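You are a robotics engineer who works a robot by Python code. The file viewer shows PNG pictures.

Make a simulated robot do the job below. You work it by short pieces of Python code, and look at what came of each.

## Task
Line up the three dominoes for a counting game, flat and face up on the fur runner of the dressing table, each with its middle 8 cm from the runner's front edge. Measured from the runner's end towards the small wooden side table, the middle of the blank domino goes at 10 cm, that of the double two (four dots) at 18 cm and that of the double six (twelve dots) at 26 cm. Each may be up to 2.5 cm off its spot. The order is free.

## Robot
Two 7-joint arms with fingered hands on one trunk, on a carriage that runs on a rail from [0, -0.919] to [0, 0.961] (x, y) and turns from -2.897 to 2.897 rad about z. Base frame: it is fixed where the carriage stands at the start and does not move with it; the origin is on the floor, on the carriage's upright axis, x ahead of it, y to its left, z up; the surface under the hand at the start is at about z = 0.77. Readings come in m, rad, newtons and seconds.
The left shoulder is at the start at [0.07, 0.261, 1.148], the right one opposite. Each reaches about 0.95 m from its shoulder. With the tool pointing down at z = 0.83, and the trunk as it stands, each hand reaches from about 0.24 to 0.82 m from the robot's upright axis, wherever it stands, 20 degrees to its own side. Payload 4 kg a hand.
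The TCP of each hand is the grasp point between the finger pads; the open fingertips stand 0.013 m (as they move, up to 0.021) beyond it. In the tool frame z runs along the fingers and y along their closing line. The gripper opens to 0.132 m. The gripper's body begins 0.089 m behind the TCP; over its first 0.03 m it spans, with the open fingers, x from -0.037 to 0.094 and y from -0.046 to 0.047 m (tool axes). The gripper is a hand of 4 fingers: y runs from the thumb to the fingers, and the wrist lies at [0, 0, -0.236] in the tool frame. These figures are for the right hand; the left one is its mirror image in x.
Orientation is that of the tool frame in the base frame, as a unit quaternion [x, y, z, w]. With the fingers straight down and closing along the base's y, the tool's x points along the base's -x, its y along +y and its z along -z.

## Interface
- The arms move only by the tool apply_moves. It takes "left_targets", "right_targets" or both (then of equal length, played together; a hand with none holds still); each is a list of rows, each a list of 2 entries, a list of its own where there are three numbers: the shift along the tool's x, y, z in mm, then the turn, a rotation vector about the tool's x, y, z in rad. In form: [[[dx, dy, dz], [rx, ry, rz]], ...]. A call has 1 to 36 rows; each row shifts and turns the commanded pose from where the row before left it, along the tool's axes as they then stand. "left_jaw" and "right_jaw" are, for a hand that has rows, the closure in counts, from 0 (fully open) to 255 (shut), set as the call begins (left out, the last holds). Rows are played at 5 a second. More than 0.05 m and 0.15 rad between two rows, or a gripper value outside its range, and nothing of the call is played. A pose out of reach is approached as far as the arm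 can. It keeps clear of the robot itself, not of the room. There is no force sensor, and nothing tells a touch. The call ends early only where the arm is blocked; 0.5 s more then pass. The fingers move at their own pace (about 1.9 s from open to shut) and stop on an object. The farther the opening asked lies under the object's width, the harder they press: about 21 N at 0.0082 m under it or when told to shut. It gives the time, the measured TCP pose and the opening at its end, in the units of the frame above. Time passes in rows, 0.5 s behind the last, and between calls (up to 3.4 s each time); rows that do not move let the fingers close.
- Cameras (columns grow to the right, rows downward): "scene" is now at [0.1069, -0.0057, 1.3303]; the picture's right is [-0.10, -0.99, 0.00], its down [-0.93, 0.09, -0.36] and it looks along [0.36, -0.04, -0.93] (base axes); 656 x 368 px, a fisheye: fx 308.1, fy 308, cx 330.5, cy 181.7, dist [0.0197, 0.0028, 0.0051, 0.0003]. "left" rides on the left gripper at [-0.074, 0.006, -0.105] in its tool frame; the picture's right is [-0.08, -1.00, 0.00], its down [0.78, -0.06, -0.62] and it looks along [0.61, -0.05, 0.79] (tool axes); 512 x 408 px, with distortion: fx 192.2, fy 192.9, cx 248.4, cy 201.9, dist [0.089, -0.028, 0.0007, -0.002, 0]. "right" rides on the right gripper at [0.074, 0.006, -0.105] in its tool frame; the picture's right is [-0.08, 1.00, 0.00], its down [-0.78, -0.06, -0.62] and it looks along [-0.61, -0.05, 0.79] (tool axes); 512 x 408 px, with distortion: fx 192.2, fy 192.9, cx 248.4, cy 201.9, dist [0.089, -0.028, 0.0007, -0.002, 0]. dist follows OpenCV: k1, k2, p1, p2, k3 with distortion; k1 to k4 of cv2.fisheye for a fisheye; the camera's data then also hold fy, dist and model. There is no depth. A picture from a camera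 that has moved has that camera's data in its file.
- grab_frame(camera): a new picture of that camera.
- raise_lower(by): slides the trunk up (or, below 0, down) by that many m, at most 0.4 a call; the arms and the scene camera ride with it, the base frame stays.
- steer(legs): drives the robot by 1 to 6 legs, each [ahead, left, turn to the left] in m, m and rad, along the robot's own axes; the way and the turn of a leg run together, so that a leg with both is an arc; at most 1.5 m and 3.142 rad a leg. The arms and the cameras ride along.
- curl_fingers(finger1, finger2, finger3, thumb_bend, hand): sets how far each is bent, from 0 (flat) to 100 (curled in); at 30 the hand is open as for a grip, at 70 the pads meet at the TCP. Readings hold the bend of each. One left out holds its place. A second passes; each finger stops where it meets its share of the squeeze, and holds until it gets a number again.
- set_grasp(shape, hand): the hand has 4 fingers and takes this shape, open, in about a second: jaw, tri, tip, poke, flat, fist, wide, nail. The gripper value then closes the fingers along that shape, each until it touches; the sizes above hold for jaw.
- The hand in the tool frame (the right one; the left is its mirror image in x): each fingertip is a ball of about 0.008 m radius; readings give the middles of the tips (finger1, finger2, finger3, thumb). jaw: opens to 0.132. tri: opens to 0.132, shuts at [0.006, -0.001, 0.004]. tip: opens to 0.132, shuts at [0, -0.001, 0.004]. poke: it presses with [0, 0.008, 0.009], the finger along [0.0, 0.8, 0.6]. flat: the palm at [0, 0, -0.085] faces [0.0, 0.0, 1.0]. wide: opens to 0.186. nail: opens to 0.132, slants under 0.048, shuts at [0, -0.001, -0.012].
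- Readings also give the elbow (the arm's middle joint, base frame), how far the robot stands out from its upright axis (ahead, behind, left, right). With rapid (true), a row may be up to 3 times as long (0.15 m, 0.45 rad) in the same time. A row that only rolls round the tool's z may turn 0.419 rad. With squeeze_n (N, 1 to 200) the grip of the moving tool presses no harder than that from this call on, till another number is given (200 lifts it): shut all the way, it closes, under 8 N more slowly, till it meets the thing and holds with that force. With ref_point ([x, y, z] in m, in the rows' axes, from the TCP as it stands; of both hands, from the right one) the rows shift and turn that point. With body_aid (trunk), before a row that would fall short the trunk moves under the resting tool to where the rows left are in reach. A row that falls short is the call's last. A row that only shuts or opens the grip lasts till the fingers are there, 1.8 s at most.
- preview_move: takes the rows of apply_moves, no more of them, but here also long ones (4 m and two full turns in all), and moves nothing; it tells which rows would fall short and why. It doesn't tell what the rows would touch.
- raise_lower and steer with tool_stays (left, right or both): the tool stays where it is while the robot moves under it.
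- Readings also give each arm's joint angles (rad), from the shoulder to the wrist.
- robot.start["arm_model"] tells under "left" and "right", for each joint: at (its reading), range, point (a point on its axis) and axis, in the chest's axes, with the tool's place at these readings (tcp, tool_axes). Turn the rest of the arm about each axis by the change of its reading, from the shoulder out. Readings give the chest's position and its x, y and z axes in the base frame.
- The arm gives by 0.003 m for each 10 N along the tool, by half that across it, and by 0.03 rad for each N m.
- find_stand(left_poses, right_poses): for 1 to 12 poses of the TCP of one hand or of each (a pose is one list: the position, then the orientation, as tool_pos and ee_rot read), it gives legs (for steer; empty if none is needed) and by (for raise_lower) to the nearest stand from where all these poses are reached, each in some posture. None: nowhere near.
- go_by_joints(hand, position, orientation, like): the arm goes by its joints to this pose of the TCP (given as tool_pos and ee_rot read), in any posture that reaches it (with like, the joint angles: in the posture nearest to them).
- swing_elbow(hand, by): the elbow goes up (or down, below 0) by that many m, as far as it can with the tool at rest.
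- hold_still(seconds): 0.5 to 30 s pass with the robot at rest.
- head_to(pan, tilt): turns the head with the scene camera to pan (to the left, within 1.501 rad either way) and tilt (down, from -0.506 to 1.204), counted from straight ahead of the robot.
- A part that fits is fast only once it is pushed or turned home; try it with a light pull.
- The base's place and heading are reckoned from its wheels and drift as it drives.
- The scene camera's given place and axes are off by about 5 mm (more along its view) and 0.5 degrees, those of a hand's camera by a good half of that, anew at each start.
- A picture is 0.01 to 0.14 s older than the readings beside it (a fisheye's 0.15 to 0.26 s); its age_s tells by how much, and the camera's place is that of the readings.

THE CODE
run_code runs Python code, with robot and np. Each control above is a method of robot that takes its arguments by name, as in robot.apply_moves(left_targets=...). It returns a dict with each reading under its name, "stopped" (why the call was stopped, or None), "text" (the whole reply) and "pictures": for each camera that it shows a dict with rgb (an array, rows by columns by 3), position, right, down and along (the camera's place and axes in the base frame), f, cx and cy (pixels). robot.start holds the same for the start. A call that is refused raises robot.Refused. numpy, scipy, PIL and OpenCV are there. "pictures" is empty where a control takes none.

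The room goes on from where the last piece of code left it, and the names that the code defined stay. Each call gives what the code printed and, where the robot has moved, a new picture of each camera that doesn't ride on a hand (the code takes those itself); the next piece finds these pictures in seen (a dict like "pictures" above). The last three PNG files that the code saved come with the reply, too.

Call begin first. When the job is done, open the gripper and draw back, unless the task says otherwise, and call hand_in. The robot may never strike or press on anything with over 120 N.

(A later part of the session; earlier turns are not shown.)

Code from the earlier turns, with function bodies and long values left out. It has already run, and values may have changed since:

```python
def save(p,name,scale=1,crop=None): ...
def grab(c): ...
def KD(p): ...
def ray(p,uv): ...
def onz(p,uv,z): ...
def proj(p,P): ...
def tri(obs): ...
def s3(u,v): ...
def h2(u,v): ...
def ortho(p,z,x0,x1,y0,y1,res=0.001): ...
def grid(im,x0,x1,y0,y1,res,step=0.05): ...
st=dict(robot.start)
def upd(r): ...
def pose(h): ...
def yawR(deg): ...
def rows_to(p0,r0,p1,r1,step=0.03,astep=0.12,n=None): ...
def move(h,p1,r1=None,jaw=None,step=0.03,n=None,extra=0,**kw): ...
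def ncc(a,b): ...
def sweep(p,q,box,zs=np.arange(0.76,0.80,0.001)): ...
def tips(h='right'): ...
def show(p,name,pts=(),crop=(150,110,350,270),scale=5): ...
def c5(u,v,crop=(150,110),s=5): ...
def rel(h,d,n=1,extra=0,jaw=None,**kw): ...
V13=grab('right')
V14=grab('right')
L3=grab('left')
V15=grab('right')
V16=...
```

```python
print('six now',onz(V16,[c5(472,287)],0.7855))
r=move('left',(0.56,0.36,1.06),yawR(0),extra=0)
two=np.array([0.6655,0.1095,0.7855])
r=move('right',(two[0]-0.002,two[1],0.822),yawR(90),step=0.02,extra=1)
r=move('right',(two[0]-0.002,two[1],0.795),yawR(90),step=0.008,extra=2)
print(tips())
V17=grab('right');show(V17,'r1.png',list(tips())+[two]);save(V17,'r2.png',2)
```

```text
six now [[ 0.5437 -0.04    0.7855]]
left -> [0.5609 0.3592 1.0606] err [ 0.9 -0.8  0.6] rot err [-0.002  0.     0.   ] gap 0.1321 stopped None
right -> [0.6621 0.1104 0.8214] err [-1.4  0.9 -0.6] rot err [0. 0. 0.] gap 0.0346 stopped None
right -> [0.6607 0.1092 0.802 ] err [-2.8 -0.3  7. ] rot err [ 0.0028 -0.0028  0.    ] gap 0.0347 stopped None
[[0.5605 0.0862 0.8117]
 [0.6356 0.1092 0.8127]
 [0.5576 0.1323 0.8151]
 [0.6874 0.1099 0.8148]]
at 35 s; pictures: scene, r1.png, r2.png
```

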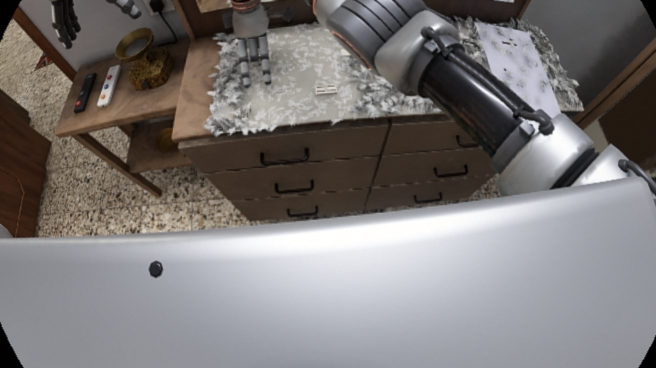

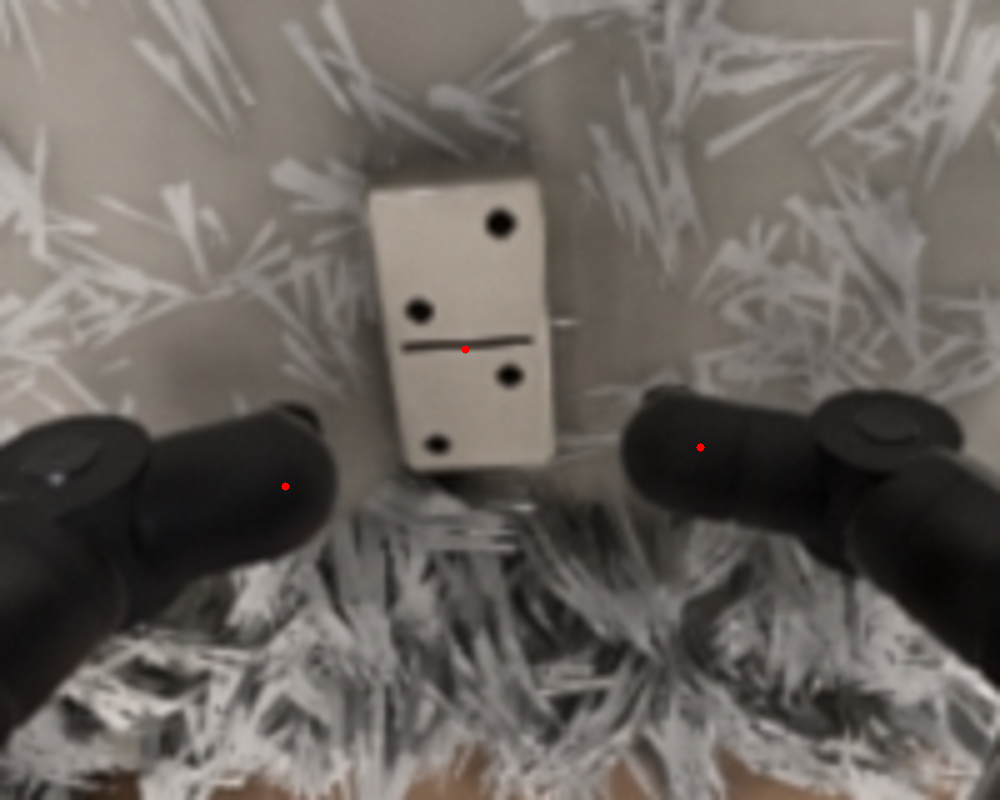

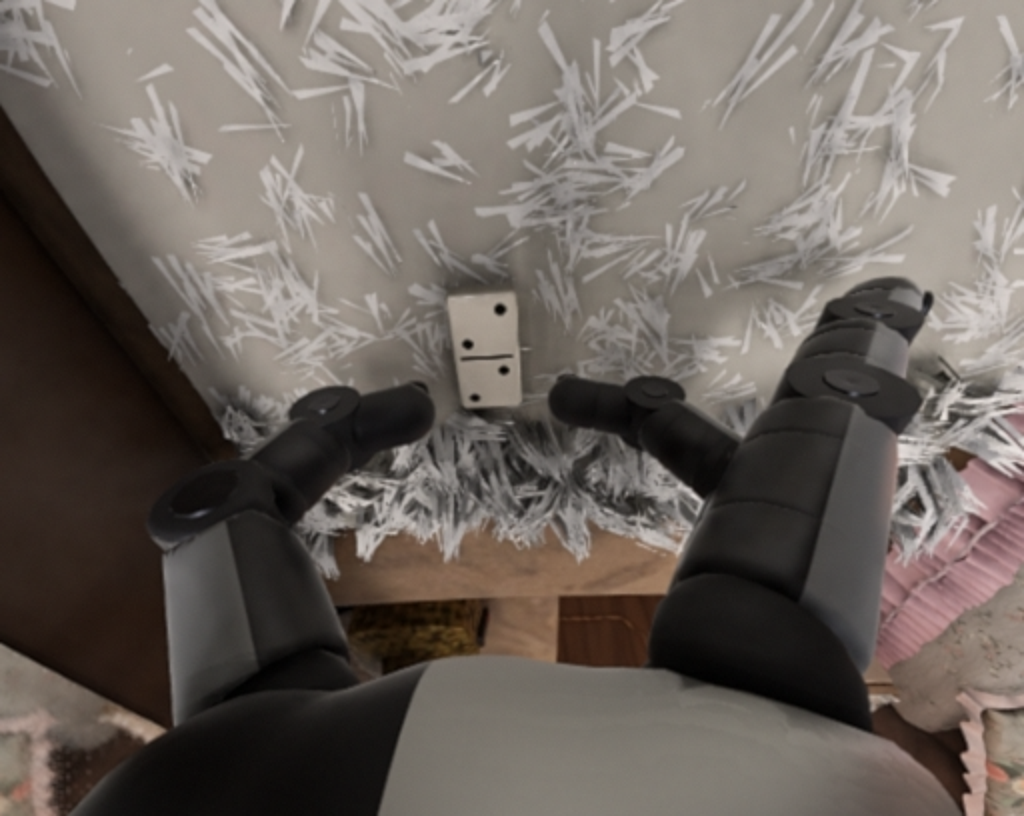

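```python
print(r['text'])
p,q=pose('right')
print(robot.preview_move(right_targets=rows_to(p,q,(0.6635,0.1085,0.775),yawR(90),step=0.006))['text'])
```

```text
time: 35.2
left_tool_pos: [0.5586, 0.3598, 1.0599]
left_ee_rot: [0.0, 1.0, 0.0, 0.0]
left_finger_gap: 0.1321
left_shape: jaw
left_bend: [30.0, 30.0, 30.0, 30.0]
left_fingertips: [[-0.0227, 0.0739, 0.0044], [-0.0002, 0.0738, 0.0051], [0.0229, 0.074, 0.0049], [0.0002, -0.0756, 0.0043]]
left_joint angles: [1.733, 0.955, -1.4, 1.466, -1.506, 1.881, -1.042]
left_elbow: [0.3036, 0.5458, 1.1963]
right_tool_pos: [0.6607, 0.1092, 0.802]
right_ee_rot: [-0.707, 0.707, 0.0, 0.002]
right_finger_gap: 0.0347
right_shape: nail
right_bend: [2.0, 64.0, 1.0, 46.0]
right_fingertips: [[0.023, 0.1002, -0.01], [0.0, 0.0251, -0.0108], [-0.0231, 0.1031, -0.0133], [-0.0007, -0.0267, -0.0127]]
right_joint angles: [1.312, -0.41, -0.595, 0.188, -2.663, 1.499, 0.511]
right_elbow: [0.4014, -0.0964, 1.0868]
right hand out of reach, approached as far as the arm can: row 4 (row 4: joint 2, 3 at its end (1 is at the shoulder); short by 0.007 m and 0.0 rad)
right joints allow a turn about the tool's z of: [2.443, -3.491]
trunk travel left (down, up): [-0.62, 0.32]
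robot x, y, heading: [0.0019, 0.0022, -0.001]
stands out: [0.738, 0.219, 1.171, 1.129]
chest position: [-0.0012, 0.0003, 1.1474]
chest axes: [[1.0, -0.0001, 0.0009], [0.0001, 1.0, -0.0001], [-0.0009, 0.0001, 1.0]]
head pan, tilt: [-0.099, 1.199]
right hand would fall short: row 4 (row 4: joint 2, 5 at its end (1 is at the shoulder); short by 0.006 m and 0.0 rad; another posture of the arm reaches the last pose; with body_aid the robot looks for a place from which the rows are in reach)
right fingertips at the last pose, as now bent (base frame): [[0.565, 0.085, 0.785], [0.64, 0.108, 0.786], [0.562, 0.131, 0.788], [0.692, 0.108, 0.788]]
at 35 s; pictures: scene
```

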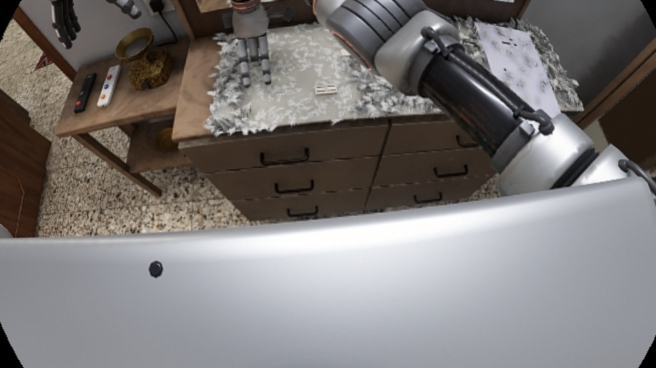

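```python
r=move('right',(0.655,0.10,0.85),yawR(90),step=0.012,extra=0)
r=move('right',(0.645,-0.03,0.87),yawR(90),step=0.025,extra=0)
r=upd(robot.steer(legs=[[0,0.14,0]]))
print(r['text'])
V18=grab('right');save(V18,'r2.png',2)
box=(0.42,0.80,-0.2,0.3)
save(grid(ortho(V18,0.7855,*box,res=0.0005),*box,0.0005),'o1.png')
```

```text
right -> [0.6564 0.0995 0.8499] err [ 1.4 -0.5 -0.1] rot err [ 0.0057 -0.0028  0.    ] gap 0.0347 stopped None
right -> [ 0.6454 -0.0301  0.8711] err [ 0.4 -0.1  1.1] rot err [-0.0028  0.      0.    ] gap 0.0347 stopped None
time: 40.1
left_tool_pos: [0.5611, 0.4987, 1.0601]
left_ee_rot: [0.0, 1.0, 0.0, 0.0]
left_finger_gap: 0.1321
left_shape: jaw
left_bend: [30.0, 30.0, 30.0, 30.0]
left_fingertips: [[-0.0227, 0.0739, 0.0044], [-0.0002, 0.0738, 0.0051], [0.0229, 0.074, 0.0049], [0.0002, -0.0756, 0.0043]]
left_joint angles: [1.735, 0.955, -1.4, 1.466, -1.504, 1.883, -1.04]
left_elbow: [0.3075, 0.6863, 1.1912]
right_tool_pos: [0.6452, 0.1091, 0.8717]
right_ee_rot: [0.707, -0.707, 0.0, 0.001]
right_finger_gap: 0.0347
right_shape: nail
right_bend: [2.0, 64.0, 1.0, 46.0]
right_fingertips: [[0.023, 0.1002, -0.01], [0.0, 0.0251, -0.0108], [-0.0231, 0.1031, -0.0133], [-0.0007, -0.0267, -0.0127]]
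right_joint angles: [1.229, 0.096, -0.956, 1.005, -2.19, 1.836, 0.716]
right_elbow: [0.4272, -0.1339, 1.0403]
trunk travel left (down, up): [-0.626, 0.314]
robot x, y, heading: [0.0012, 0.14, -0.005]
stands out: [0.741, 0.218, 1.032, 1.268]
chest position: [0.001, 0.1396, 1.1487]
chest axes: [[1.0, 0.0001, 0.0], [-0.0001, 1.0, 0.0008], [0.0, -0.0008, 1.0]]
head pan, tilt: [-0.099, 1.201]
at 40 s; pictures: scene, r2.png, o1.png
```

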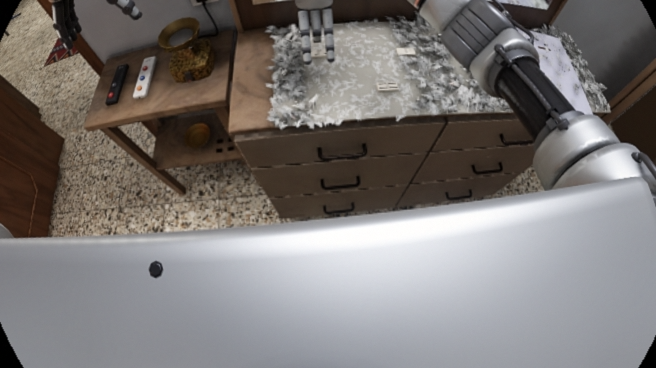

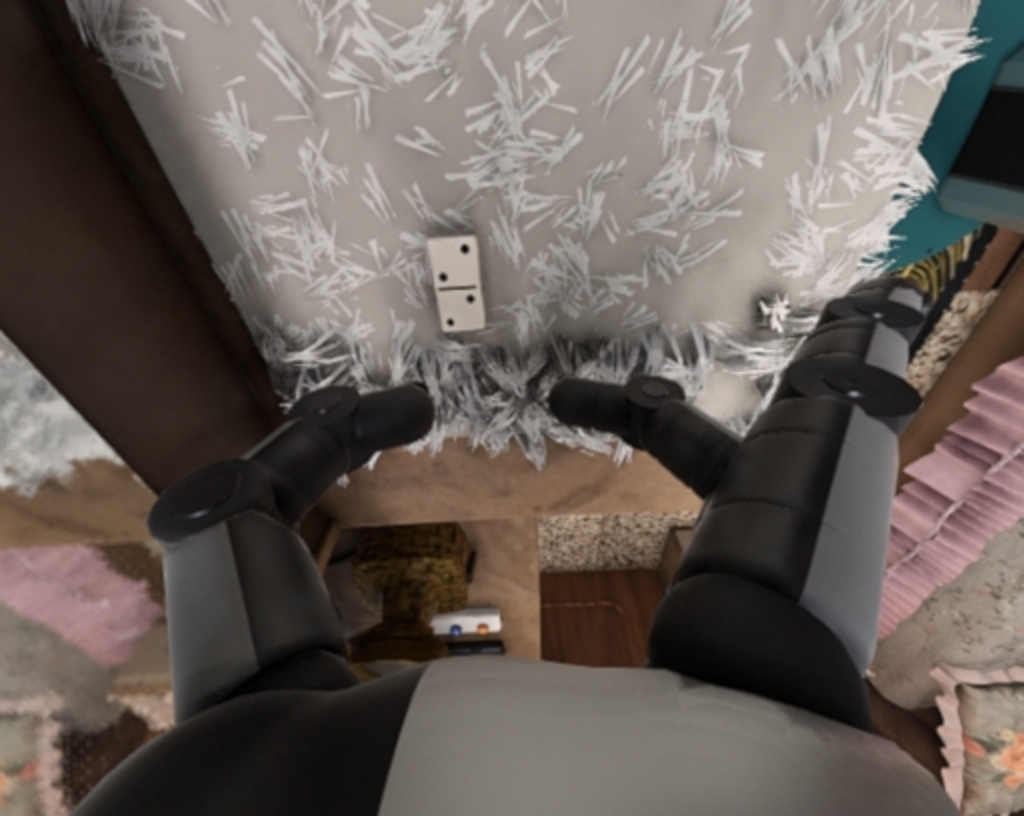

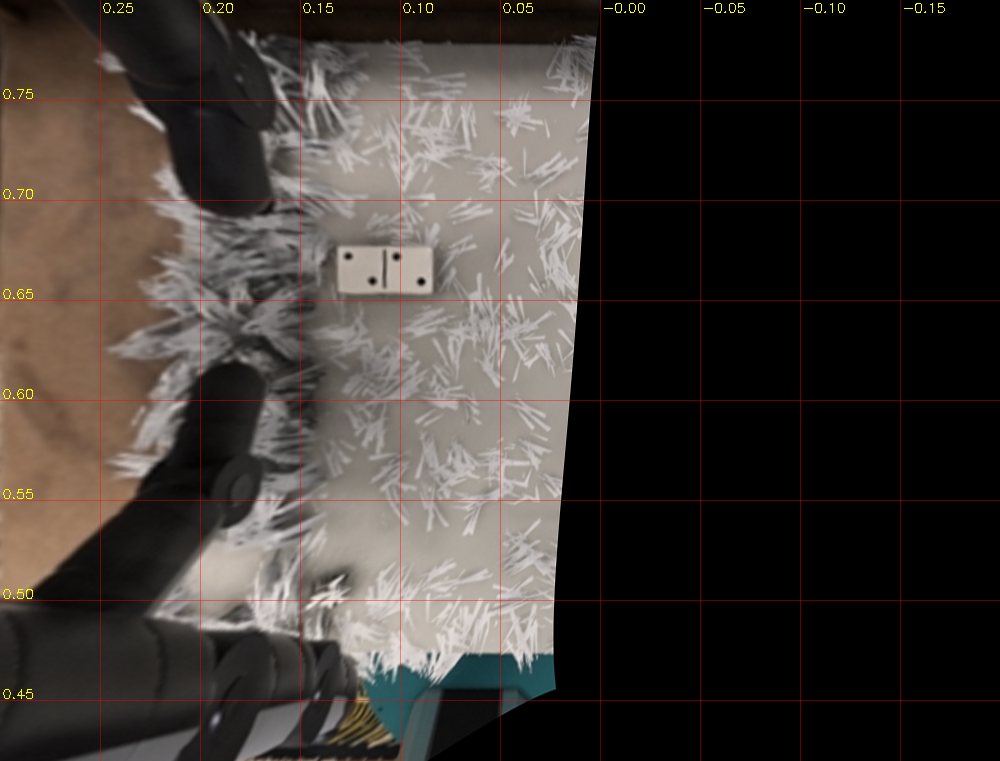

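```python
two=np.array([0.665,0.108,0.7855])
p,q=pose('right')
print(robot.preview_move(right_targets=rows_to(p,q,(0.6635,0.108,0.773),yawR(90),step=0.02))['text'])
r=move('right',(two[0]-0.0015,two[1],0.82),yawR(90),step=0.015,extra=0)
r=move('right',(two[0]-0.0015,two[1],0.792),yawR(90),step=0.008,extra=2)
print(tips())
V19=grab('right');show(V19,'r1.png',list(tips())+[two])
```

```text
every row is in reach
right fingertips at the last pose, as now bent (base frame): [[0.564, 0.085, 0.783], [0.639, 0.108, 0.784], [0.561, 0.131, 0.786], [0.691, 0.108, 0.786]]
right -> [0.6649 0.1083 0.8209] err [1.4 0.3 0.9] rot err [-0.0028  0.0028  0.    ] gap 0.0347 stopped None
right -> [0.6633 0.1069 0.79  ] err [-0.2 -1.1 -2. ] rot err [-0.0028  0.      0.    ] gap 0.0347 stopped None
[[0.5631 0.0839 0.8001]
 [0.6382 0.1069 0.8008]
 [0.5602 0.13   0.8032]
 [0.69   0.1076 0.8027]]
at 43 s; pictures: scene, r1.png
```

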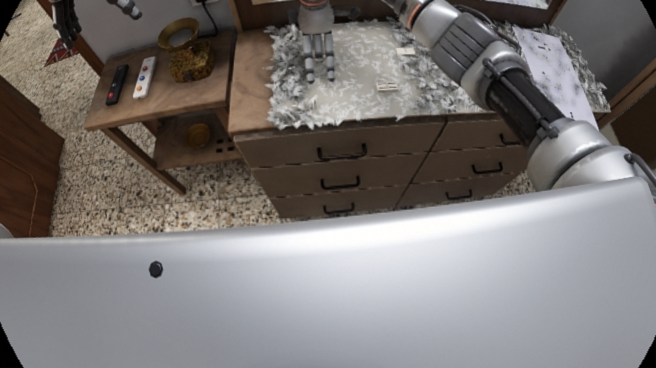

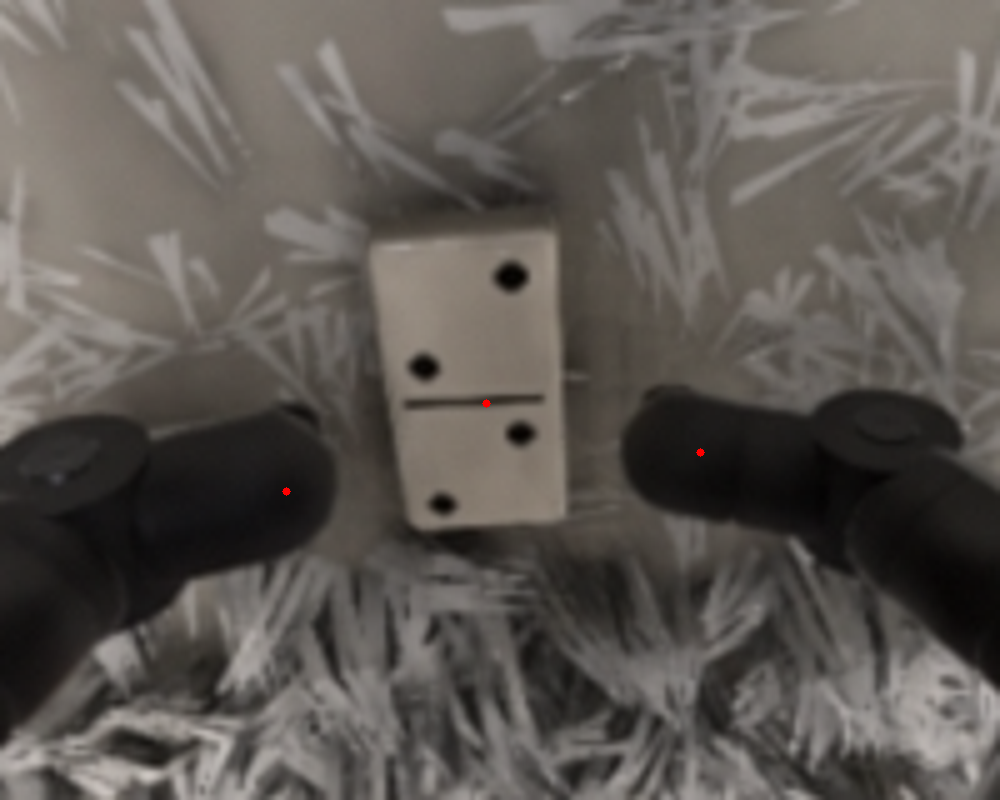

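```python
rel('right',(0.0003,0.0005,-0.012),n=3,extra=1)
rel('right',(0,0,-0.003),n=1,extra=1)
V20=grab('right');show(V20,'r1.png',list(tips()))
```

```text
pos [0.6627 0.1085 0.7784] moved [ -0.6   1.6 -11.6] rot [-0.0057  0.0028  0.    ] gap 0.0347 bend [2.0, 64.0, 1.0, 46.0] stopped None
   tips [ 0.023   0.1002 -0.01    0.      0.0251 -0.0108 -0.0231  0.1031 -0.0133
 -0.0007 -0.0267 -0.0127]
pos [0.6624 0.1081 0.7741] moved [-0.3 -0.4 -4.3] rot [-0.0028  0.      0.    ] gap 0.0347 bend [2.0, 64.0, 1.0, 46.0] stopped None
   tips [ 0.023   0.1002 -0.01    0.      0.0251 -0.0108 -0.0231  0.1031 -0.0133
 -0.0007 -0.0267 -0.0127]
at 44 s; pictures: scene, r1.png
```

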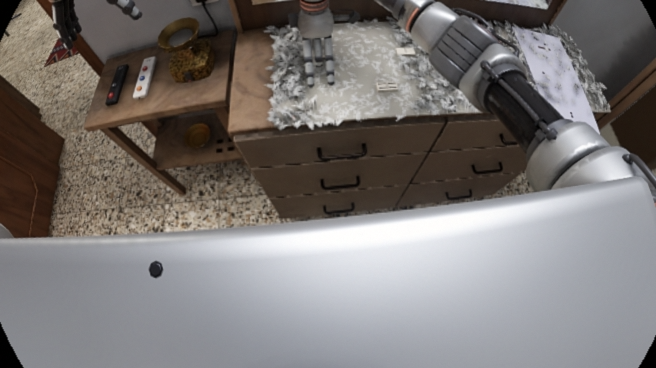

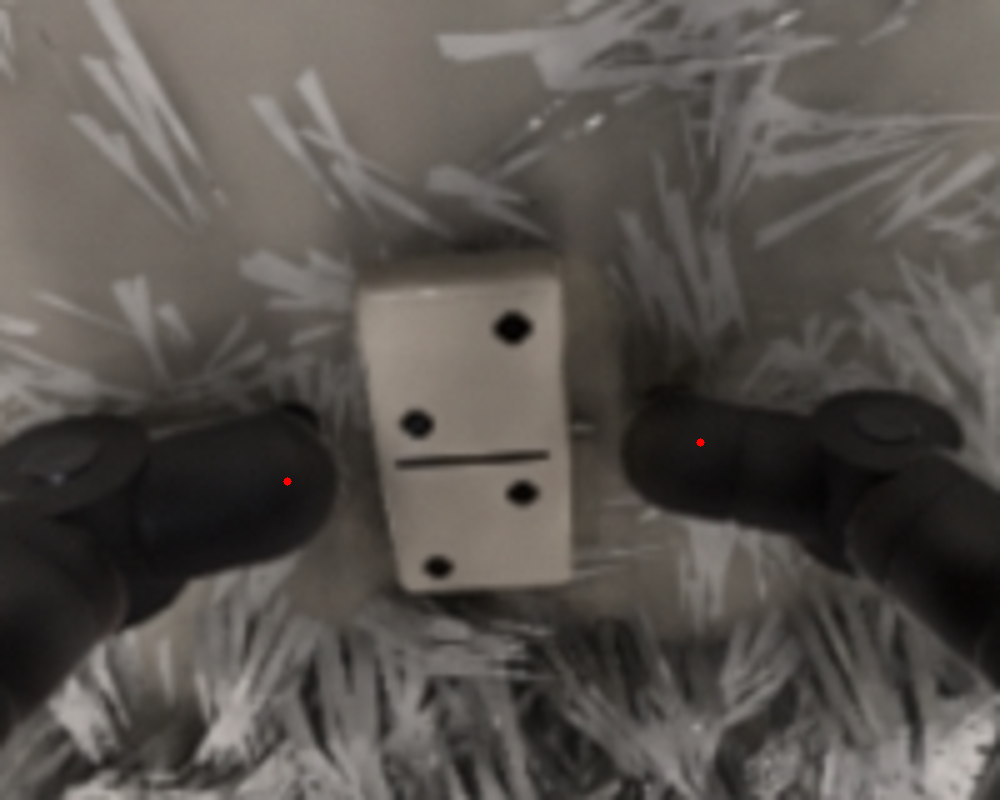

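```python
rel('right',(0,0,0),n=1,extra=4,jaw=255,squeeze_n=5)
zg=pose('right')[0][2]
V21=grab('right');show(V21,'r1.png',list(tips()))
if 0.017<st['right_finger_gap']<0.026:
    rel('right',(0,0,0.016),n=3,extra=1)
    V22=grab('right');show(V22,'r2.png',list(tips()))
```

```text
pos [0.6603 0.1087 0.776 ] moved [-2.1  0.6  1.9] rot [-0.0057  0.0113  0.0028] gap 0.0194 bend [8.0, 71.0, 8.0, 51.0] stopped None
   tips [ 0.0236  0.0945 -0.0054 -0.0001  0.0161 -0.0105 -0.0236  0.0955 -0.0058
 -0.0001 -0.0215 -0.013 ]
pos [0.6639 0.1076 0.7917] moved [ 3.6 -1.1 15.7] rot [-0.0085  0.0028  0.    ] gap 0.0194 bend [11.0, 71.0, 12.0, 51.0] stopped None
   tips [ 0.0233  0.0915 -0.0041 -0.0001  0.0161 -0.0105 -0.0235  0.0921 -0.0031
 -0.0001 -0.0215 -0.013 ]
at 47 s; pictures: scene, r1.png, r2.png
```

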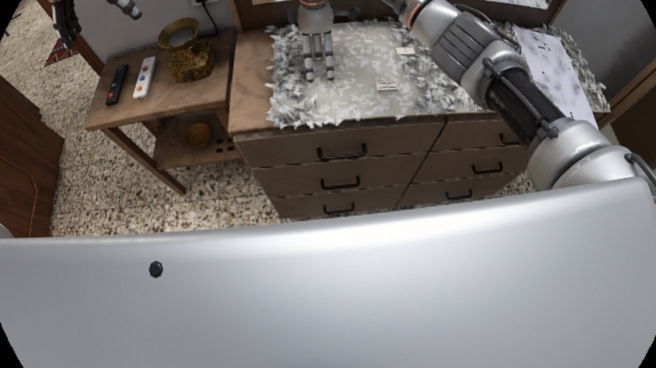

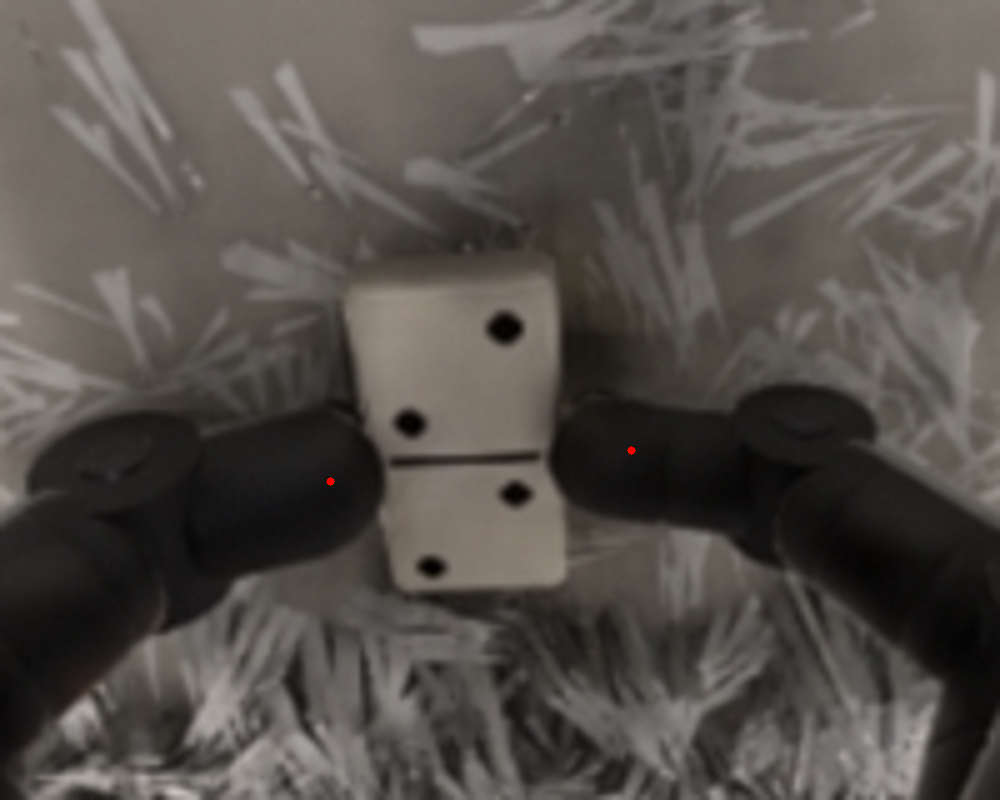

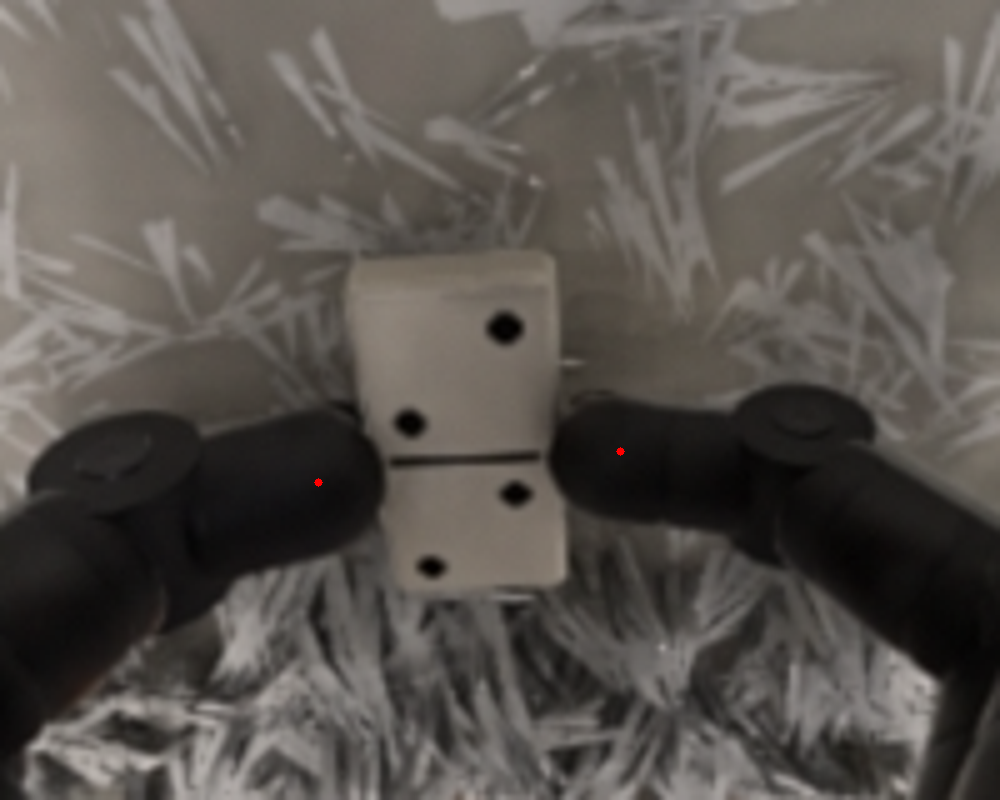

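```python
rel('right',(0,0,0.018),n=3,extra=0)
r=move('right',(0.5405,0.0395,0.81),yawR(90),step=0.012,extra=1)
r=move('right',(0.5405,0.0395,0.785),yawR(90),step=0.006,extra=2)
print(tips(), st['right_elbow'])
V23=grab('right');show(V23,'r1.png',list(tips()));save(V23,'r2.png',2)
```

```text
pos [0.663  0.1079 0.8097] moved [-0.9  0.3 18. ] rot [-0.0057  0.0028  0.0028] gap 0.0194 bend [11.0, 71.0, 12.0, 51.0] stopped None
   tips [ 0.0233  0.0915 -0.0041 -0.0001  0.0161 -0.0105 -0.0235  0.0921 -0.0031
 -0.0001 -0.0215 -0.013 ]
right -> [0.5391 0.0404 0.8091] err [-1.4  0.9 -0.9] rot err [ 0.0042 -0.0042  0.    ] gap 0.0194 stopped None
right -> [0.5429 0.0394 0.7833] err [ 2.4 -0.1 -1.7] rot err [ 0.0028 -0.0028  0.    ] gap 0.0194 stopped None
[[0.4514 0.0161 0.7871]
 [0.5268 0.0395 0.7938]
 [0.4508 0.0629 0.7862]
 [0.5644 0.0395 0.7964]] [0.3768, -0.2502, 0.9813]
at 52 s; pictures: scene, r1.png, r2.png
```

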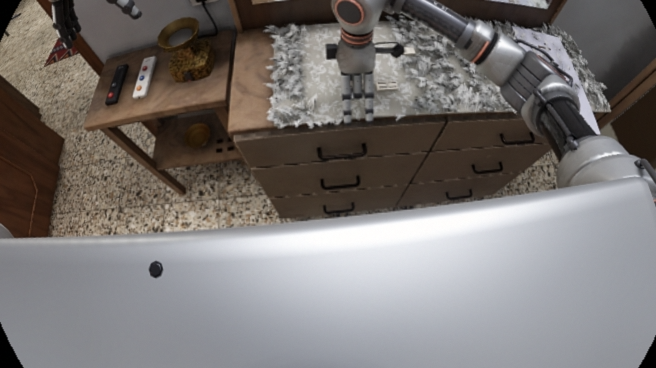

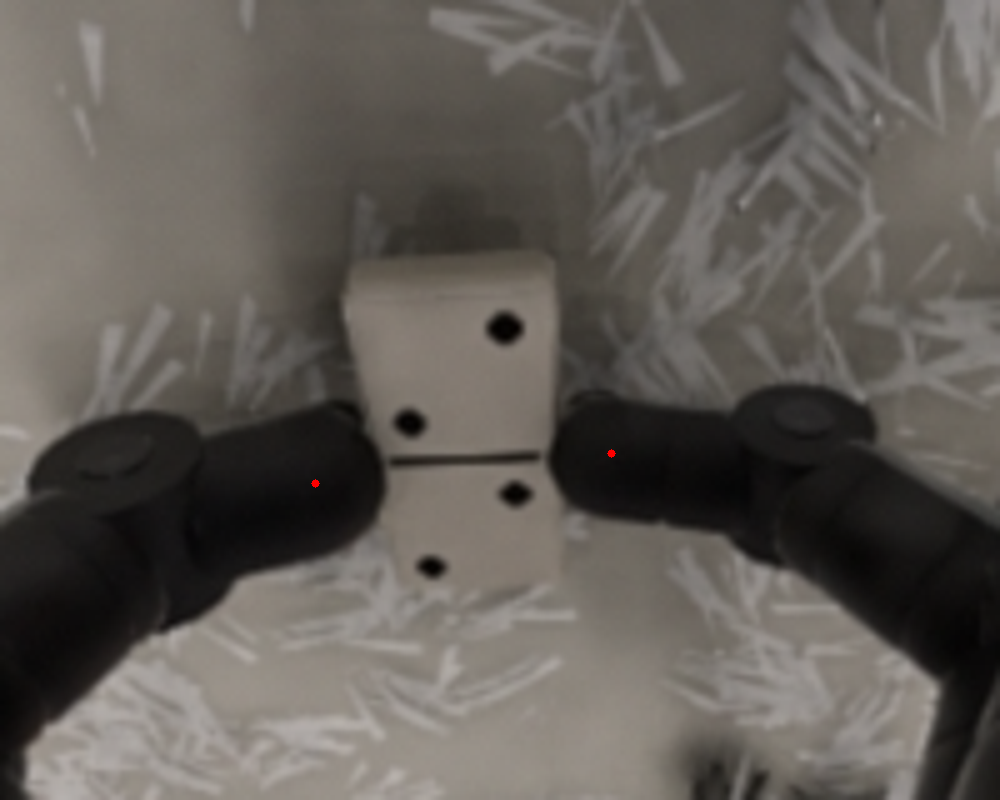

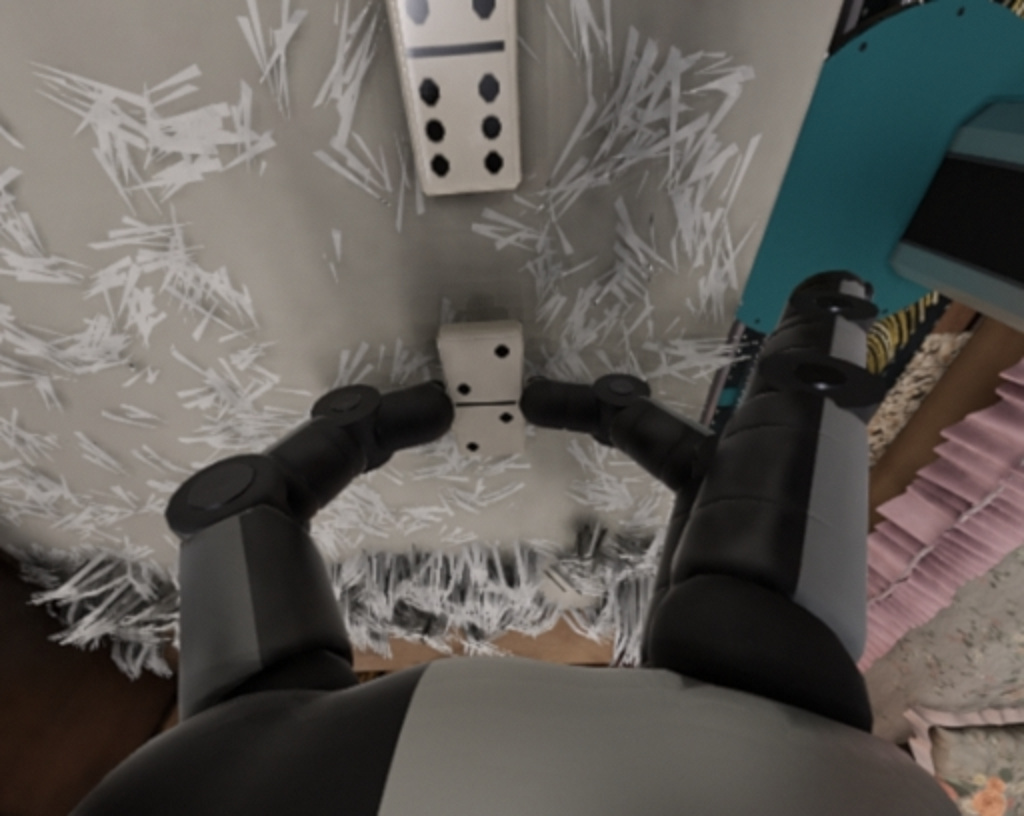

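```python
print(onz(V23,[h2(457,49)],0.7855))
rel('right',(-0.0015,0,-0.009),n=3,extra=2)
V24=grab('right');show(V24,'r1.png',list(tips()))
```

```text
[[ 0.5431 -0.0421  0.7855]]
pos [0.5398 0.0396 0.7775] moved [-3.1  0.2 -5.8] rot [ 0.0028 -0.0028  0.    ] gap 0.0194 bend [11.0, 71.0, 12.0, 51.0] stopped None
   tips [ 0.0233  0.0915 -0.0041 -0.0001  0.0161 -0.0105 -0.0235  0.0921 -0.0031
 -0.0001 -0.0215 -0.013 ]
at 53 s; pictures: scene, r1.png
```

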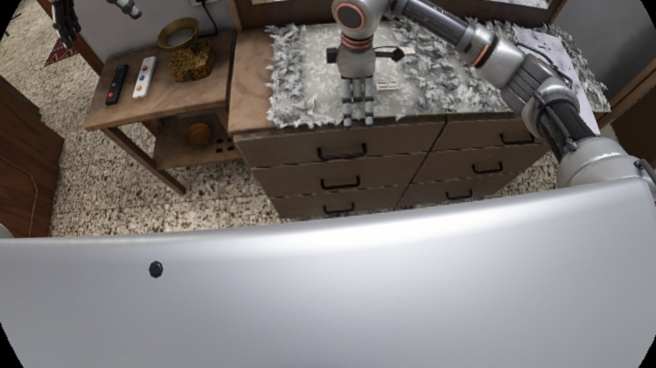

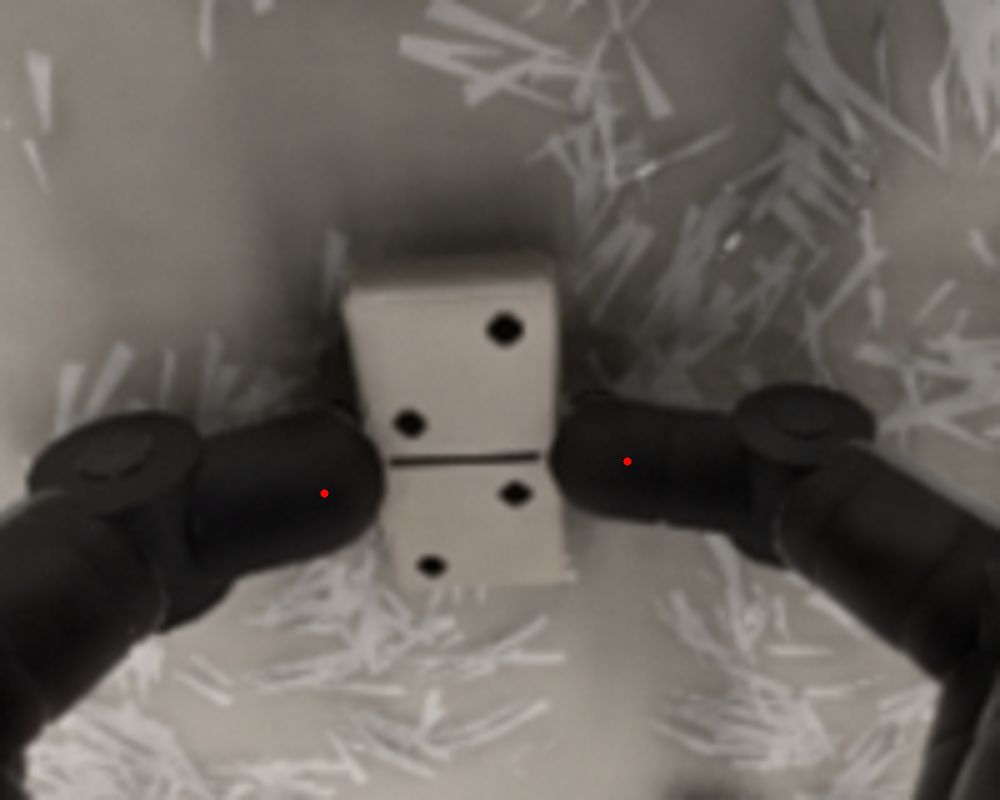

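```python
rel('right',(0,0,0),n=1,extra=4,jaw=188)
V25=grab('right');show(V25,'r1.png',list(tips()))
if st['right_finger_gap']>0.03:
    rel('right',(0,0,0.05),n=6,extra=1)
    V26=grab('right');save(V26,'r2.png',2)
p,q=pose('right')
rows=rows_to(p,q,(0.653,-0.113,0.83),yawR(90),step=0.03)+rows_to((0.653,-0.113,0.83),yawR(90),(0.653,-0.113,0.773),yawR(90),step=0.03)
print(robot.preview_move(right_targets=rows)['text'])
```

```text
pos [0.5399 0.0395 0.7774] moved [ 0.1 -0.1 -0.1] rot [ 0.0028 -0.0028  0.    ] gap 0.0341 bend [3.0, 64.0, 2.0, 47.0] stopped None
   tips [ 0.0231  0.1003 -0.0088  0.0001  0.0248 -0.011  -0.0227  0.1021 -0.0125
 -0.0001 -0.0274 -0.0135]
pos [0.5392 0.039  0.8262] moved [-0.7 -0.5 48.8] rot [ 0.0028 -0.0028  0.    ] gap 0.0341 bend [3.0, 64.0, 2.0, 47.0] stopped None
   tips [ 0.0229  0.0992 -0.0103  0.0001  0.0248 -0.011  -0.0227  0.1021 -0.0125
 -0.0001 -0.0274 -0.0135]
every row is in reach
right fingertips at the last pose, as now bent (base frame): [[0.554, -0.136, 0.783], [0.629, -0.113, 0.783], [0.552, -0.09, 0.785], [0.681, -0.113, 0.785]]
at 58 s; pictures: scene, r1.png, r2.png
```

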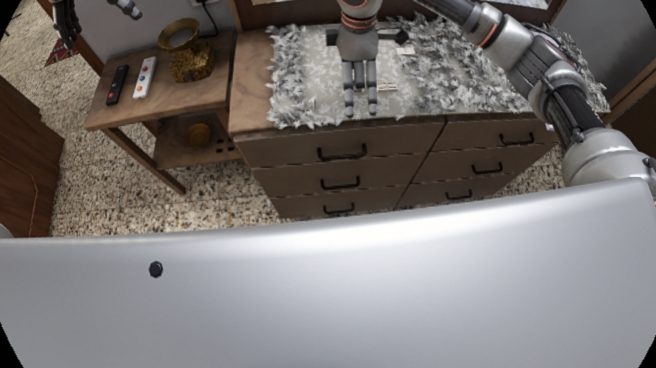

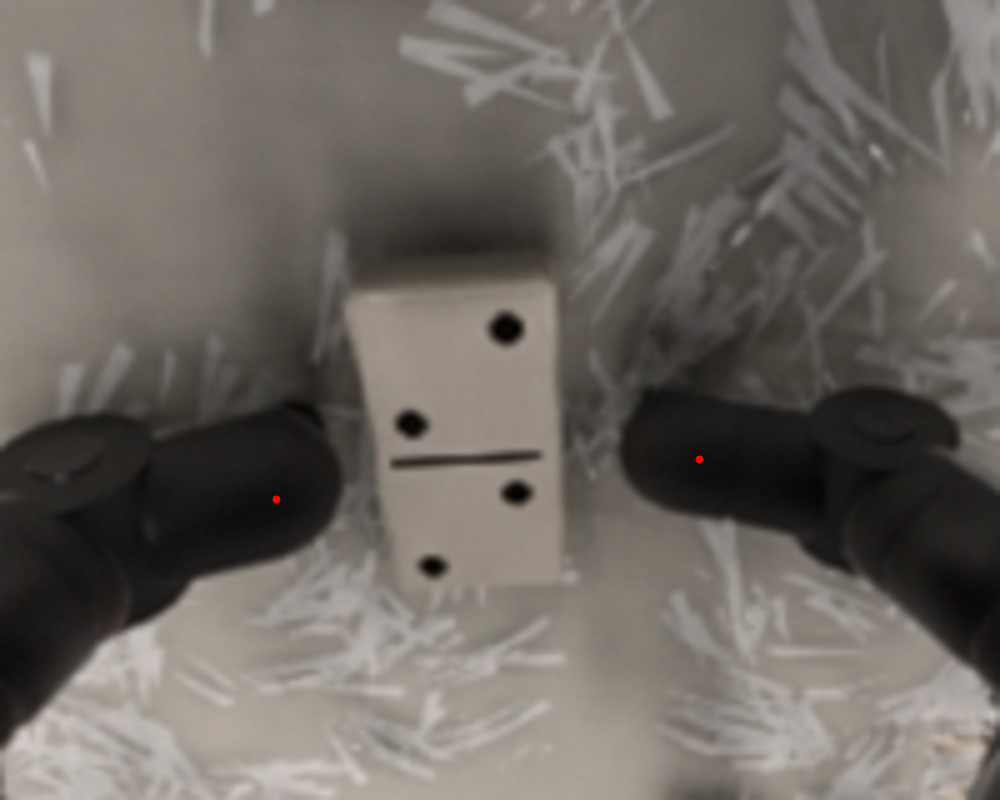

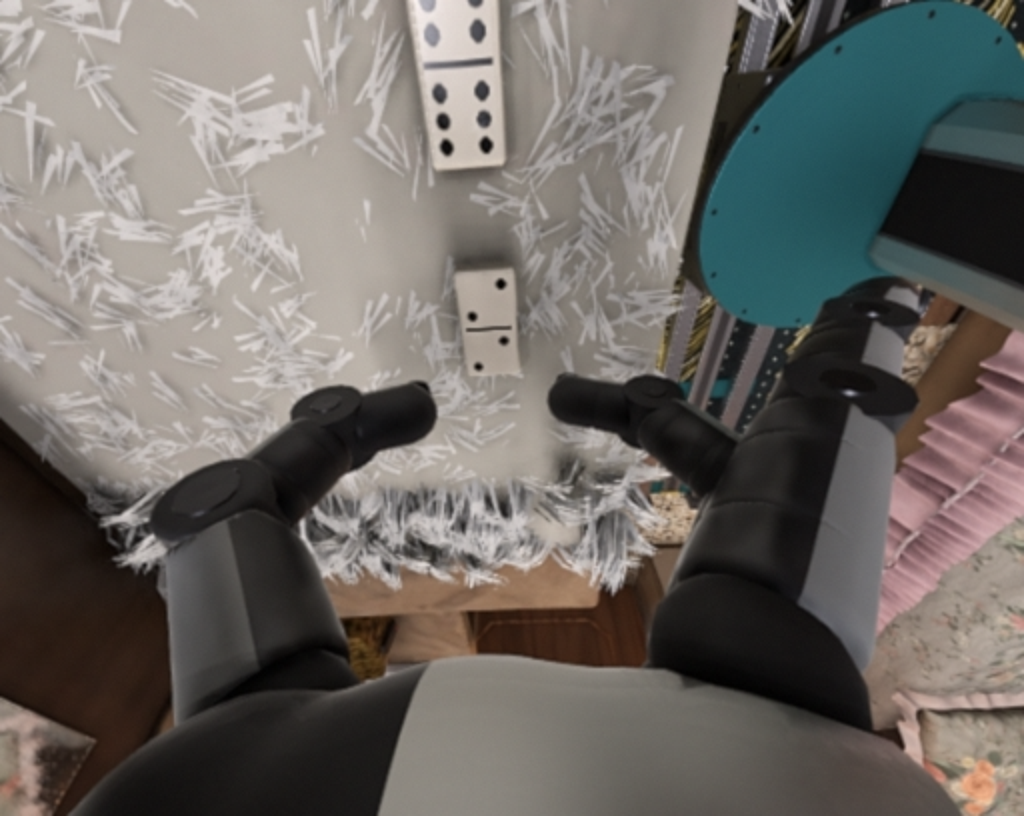

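```python
blank=np.array([0.6544,-0.1135,0.786])
r=move('right',(0.60,-0.03,0.845),yawR(90),step=0.025,extra=0)
print(st['right_elbow'])
r=move('right',(blank[0]-0.0015,blank[1],0.84),yawR(90),step=0.025,extra=0)
print(st['right_elbow'])
r=move('right',(blank[0]-0.0015,blank[1],0.805),yawR(90),step=0.01,extra=2)
print(st['right_elbow'],tips())
V27=grab('right');show(V27,'r1.png',list(tips())+[blank]);save(V27,'r2.png',2)
```

```text
right -> [ 0.6018 -0.0291  0.8455] err [1.8 0.9 0.5] rot err [-0.0014  0.0042  0.    ] gap 0.0341 stopped None
[0.3911, -0.2797, 1.0355]
right -> [ 0.6529 -0.1149  0.8397] err [ 0.  -1.4 -0.3] rot err [-0. -0.  0.] gap 0.0341 stopped None
[0.3787, -0.3036, 1.0483]
right -> [ 0.6533 -0.1135  0.8048] err [ 0.4  0.  -0.2] rot err [-0.0014 -0.0014  0.    ] gap 0.0341 stopped None
[0.3805, -0.3015, 1.0342] [[ 0.5541 -0.1364  0.815 ]
 [ 0.6285 -0.1136  0.8158]
 [ 0.5512 -0.0908  0.8171]
 [ 0.6807 -0.1134  0.8183]]
at 61 s; pictures: scene, r1.png, r2.png
```

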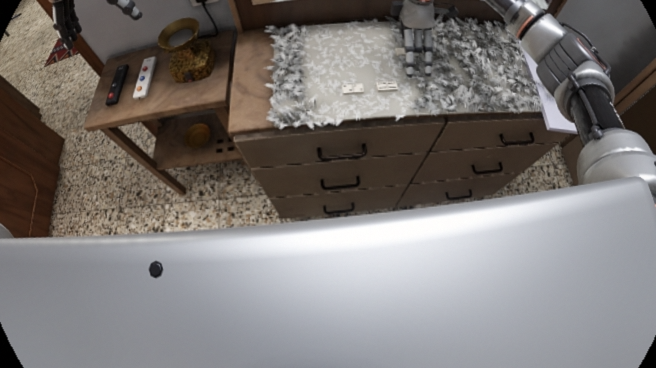

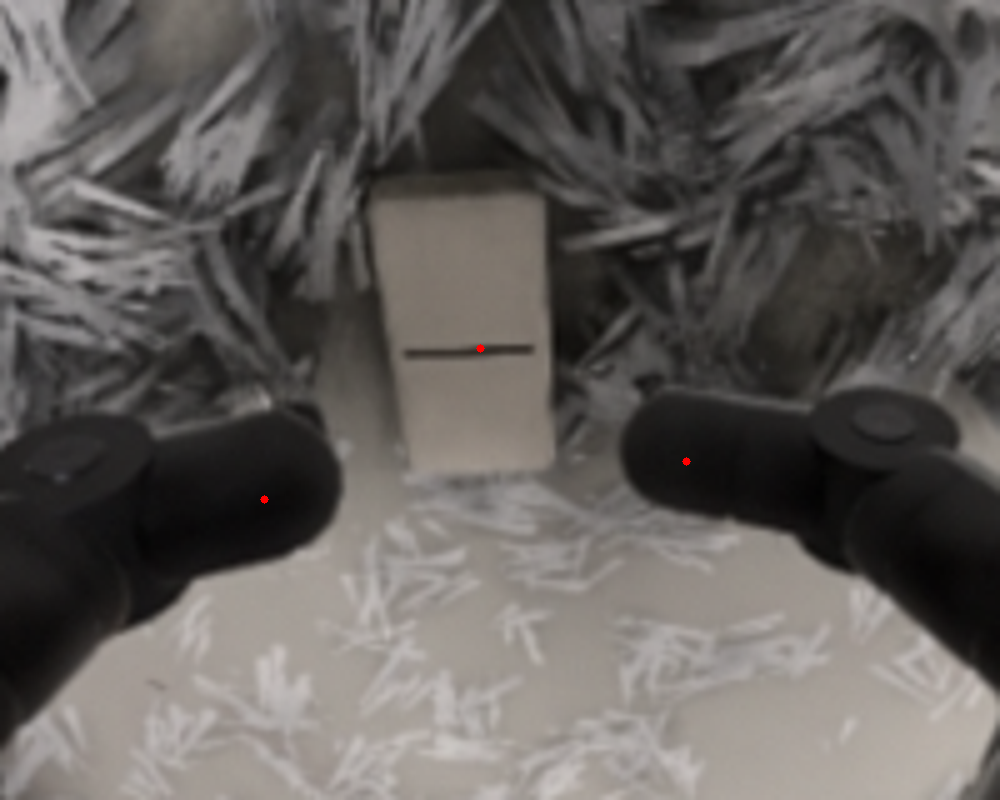

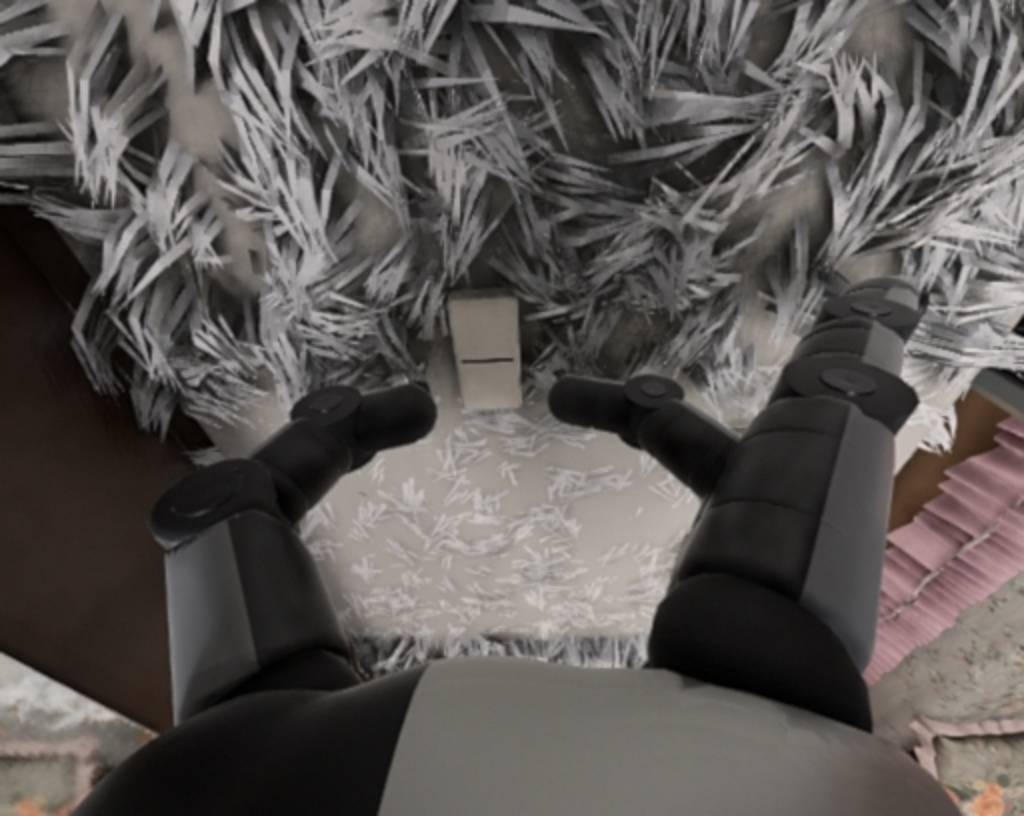

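```python
print(onz(V27,[c5(469,351),c5(405,354),c5(533,348)],0.7855))
rel('right',(0.0005,0.0,-0.022),n=4,extra=1)
V28=grab('right');show(V28,'r1.png',list(tips()))
```

```text
[[ 0.6561 -0.1128  0.7855]
 [ 0.6658 -0.113   0.7855]
 [ 0.6465 -0.1126  0.7855]]
pos [ 0.6525 -0.1125  0.782 ] moved [ -0.8   1.  -22.8] rot [-0.0014 -0.0014  0.    ] gap 0.0341 bend [3.0, 64.0, 2.0, 47.0] stopped None
   tips [ 0.0229  0.0992 -0.0103  0.0001  0.0248 -0.011  -0.0227  0.1021 -0.0125
 -0.0001 -0.0274 -0.0135]
at 63 s; pictures: scene, r1.png
```

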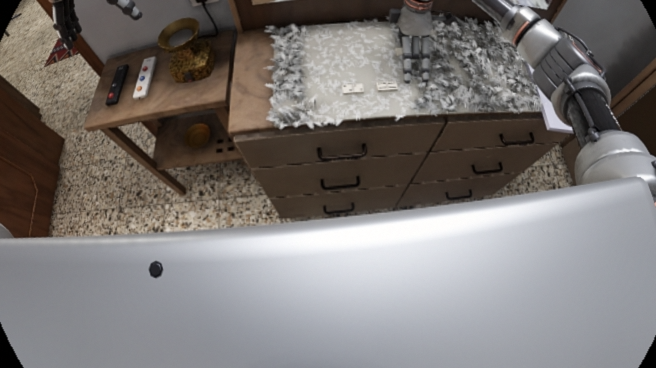

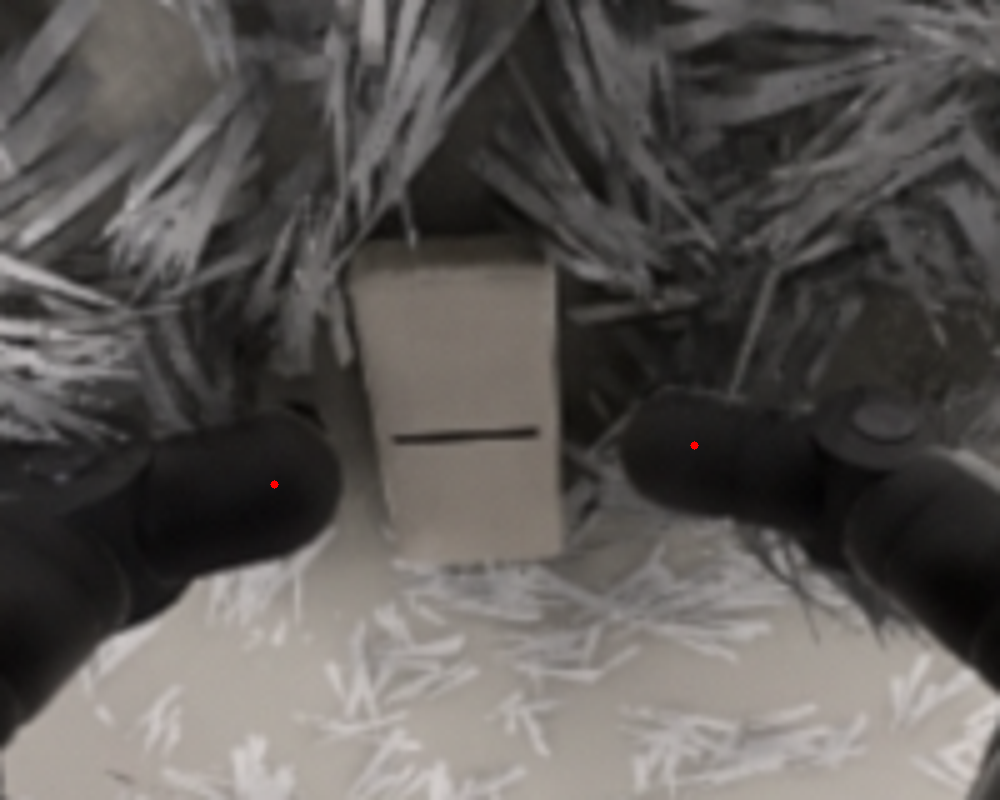

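```python
rel('right',(0.001,0.0,-0.006),n=2,extra=1)
V29=grab('right');show(V29,'r1.png',list(tips()))
```

```text
pos [ 0.6538 -0.1122  0.7764] moved [ 1.3  0.3 -5.6] rot [-0.0014 -0.0014  0.    ] gap 0.0341 bend [3.0, 64.0, 2.0, 47.0] stopped None
   tips [ 0.0229  0.0992 -0.0103  0.0001  0.0248 -0.011  -0.0227  0.1021 -0.0125
 -0.0001 -0.0274 -0.0135]
at 63 s; pictures: scene, r1.png
```

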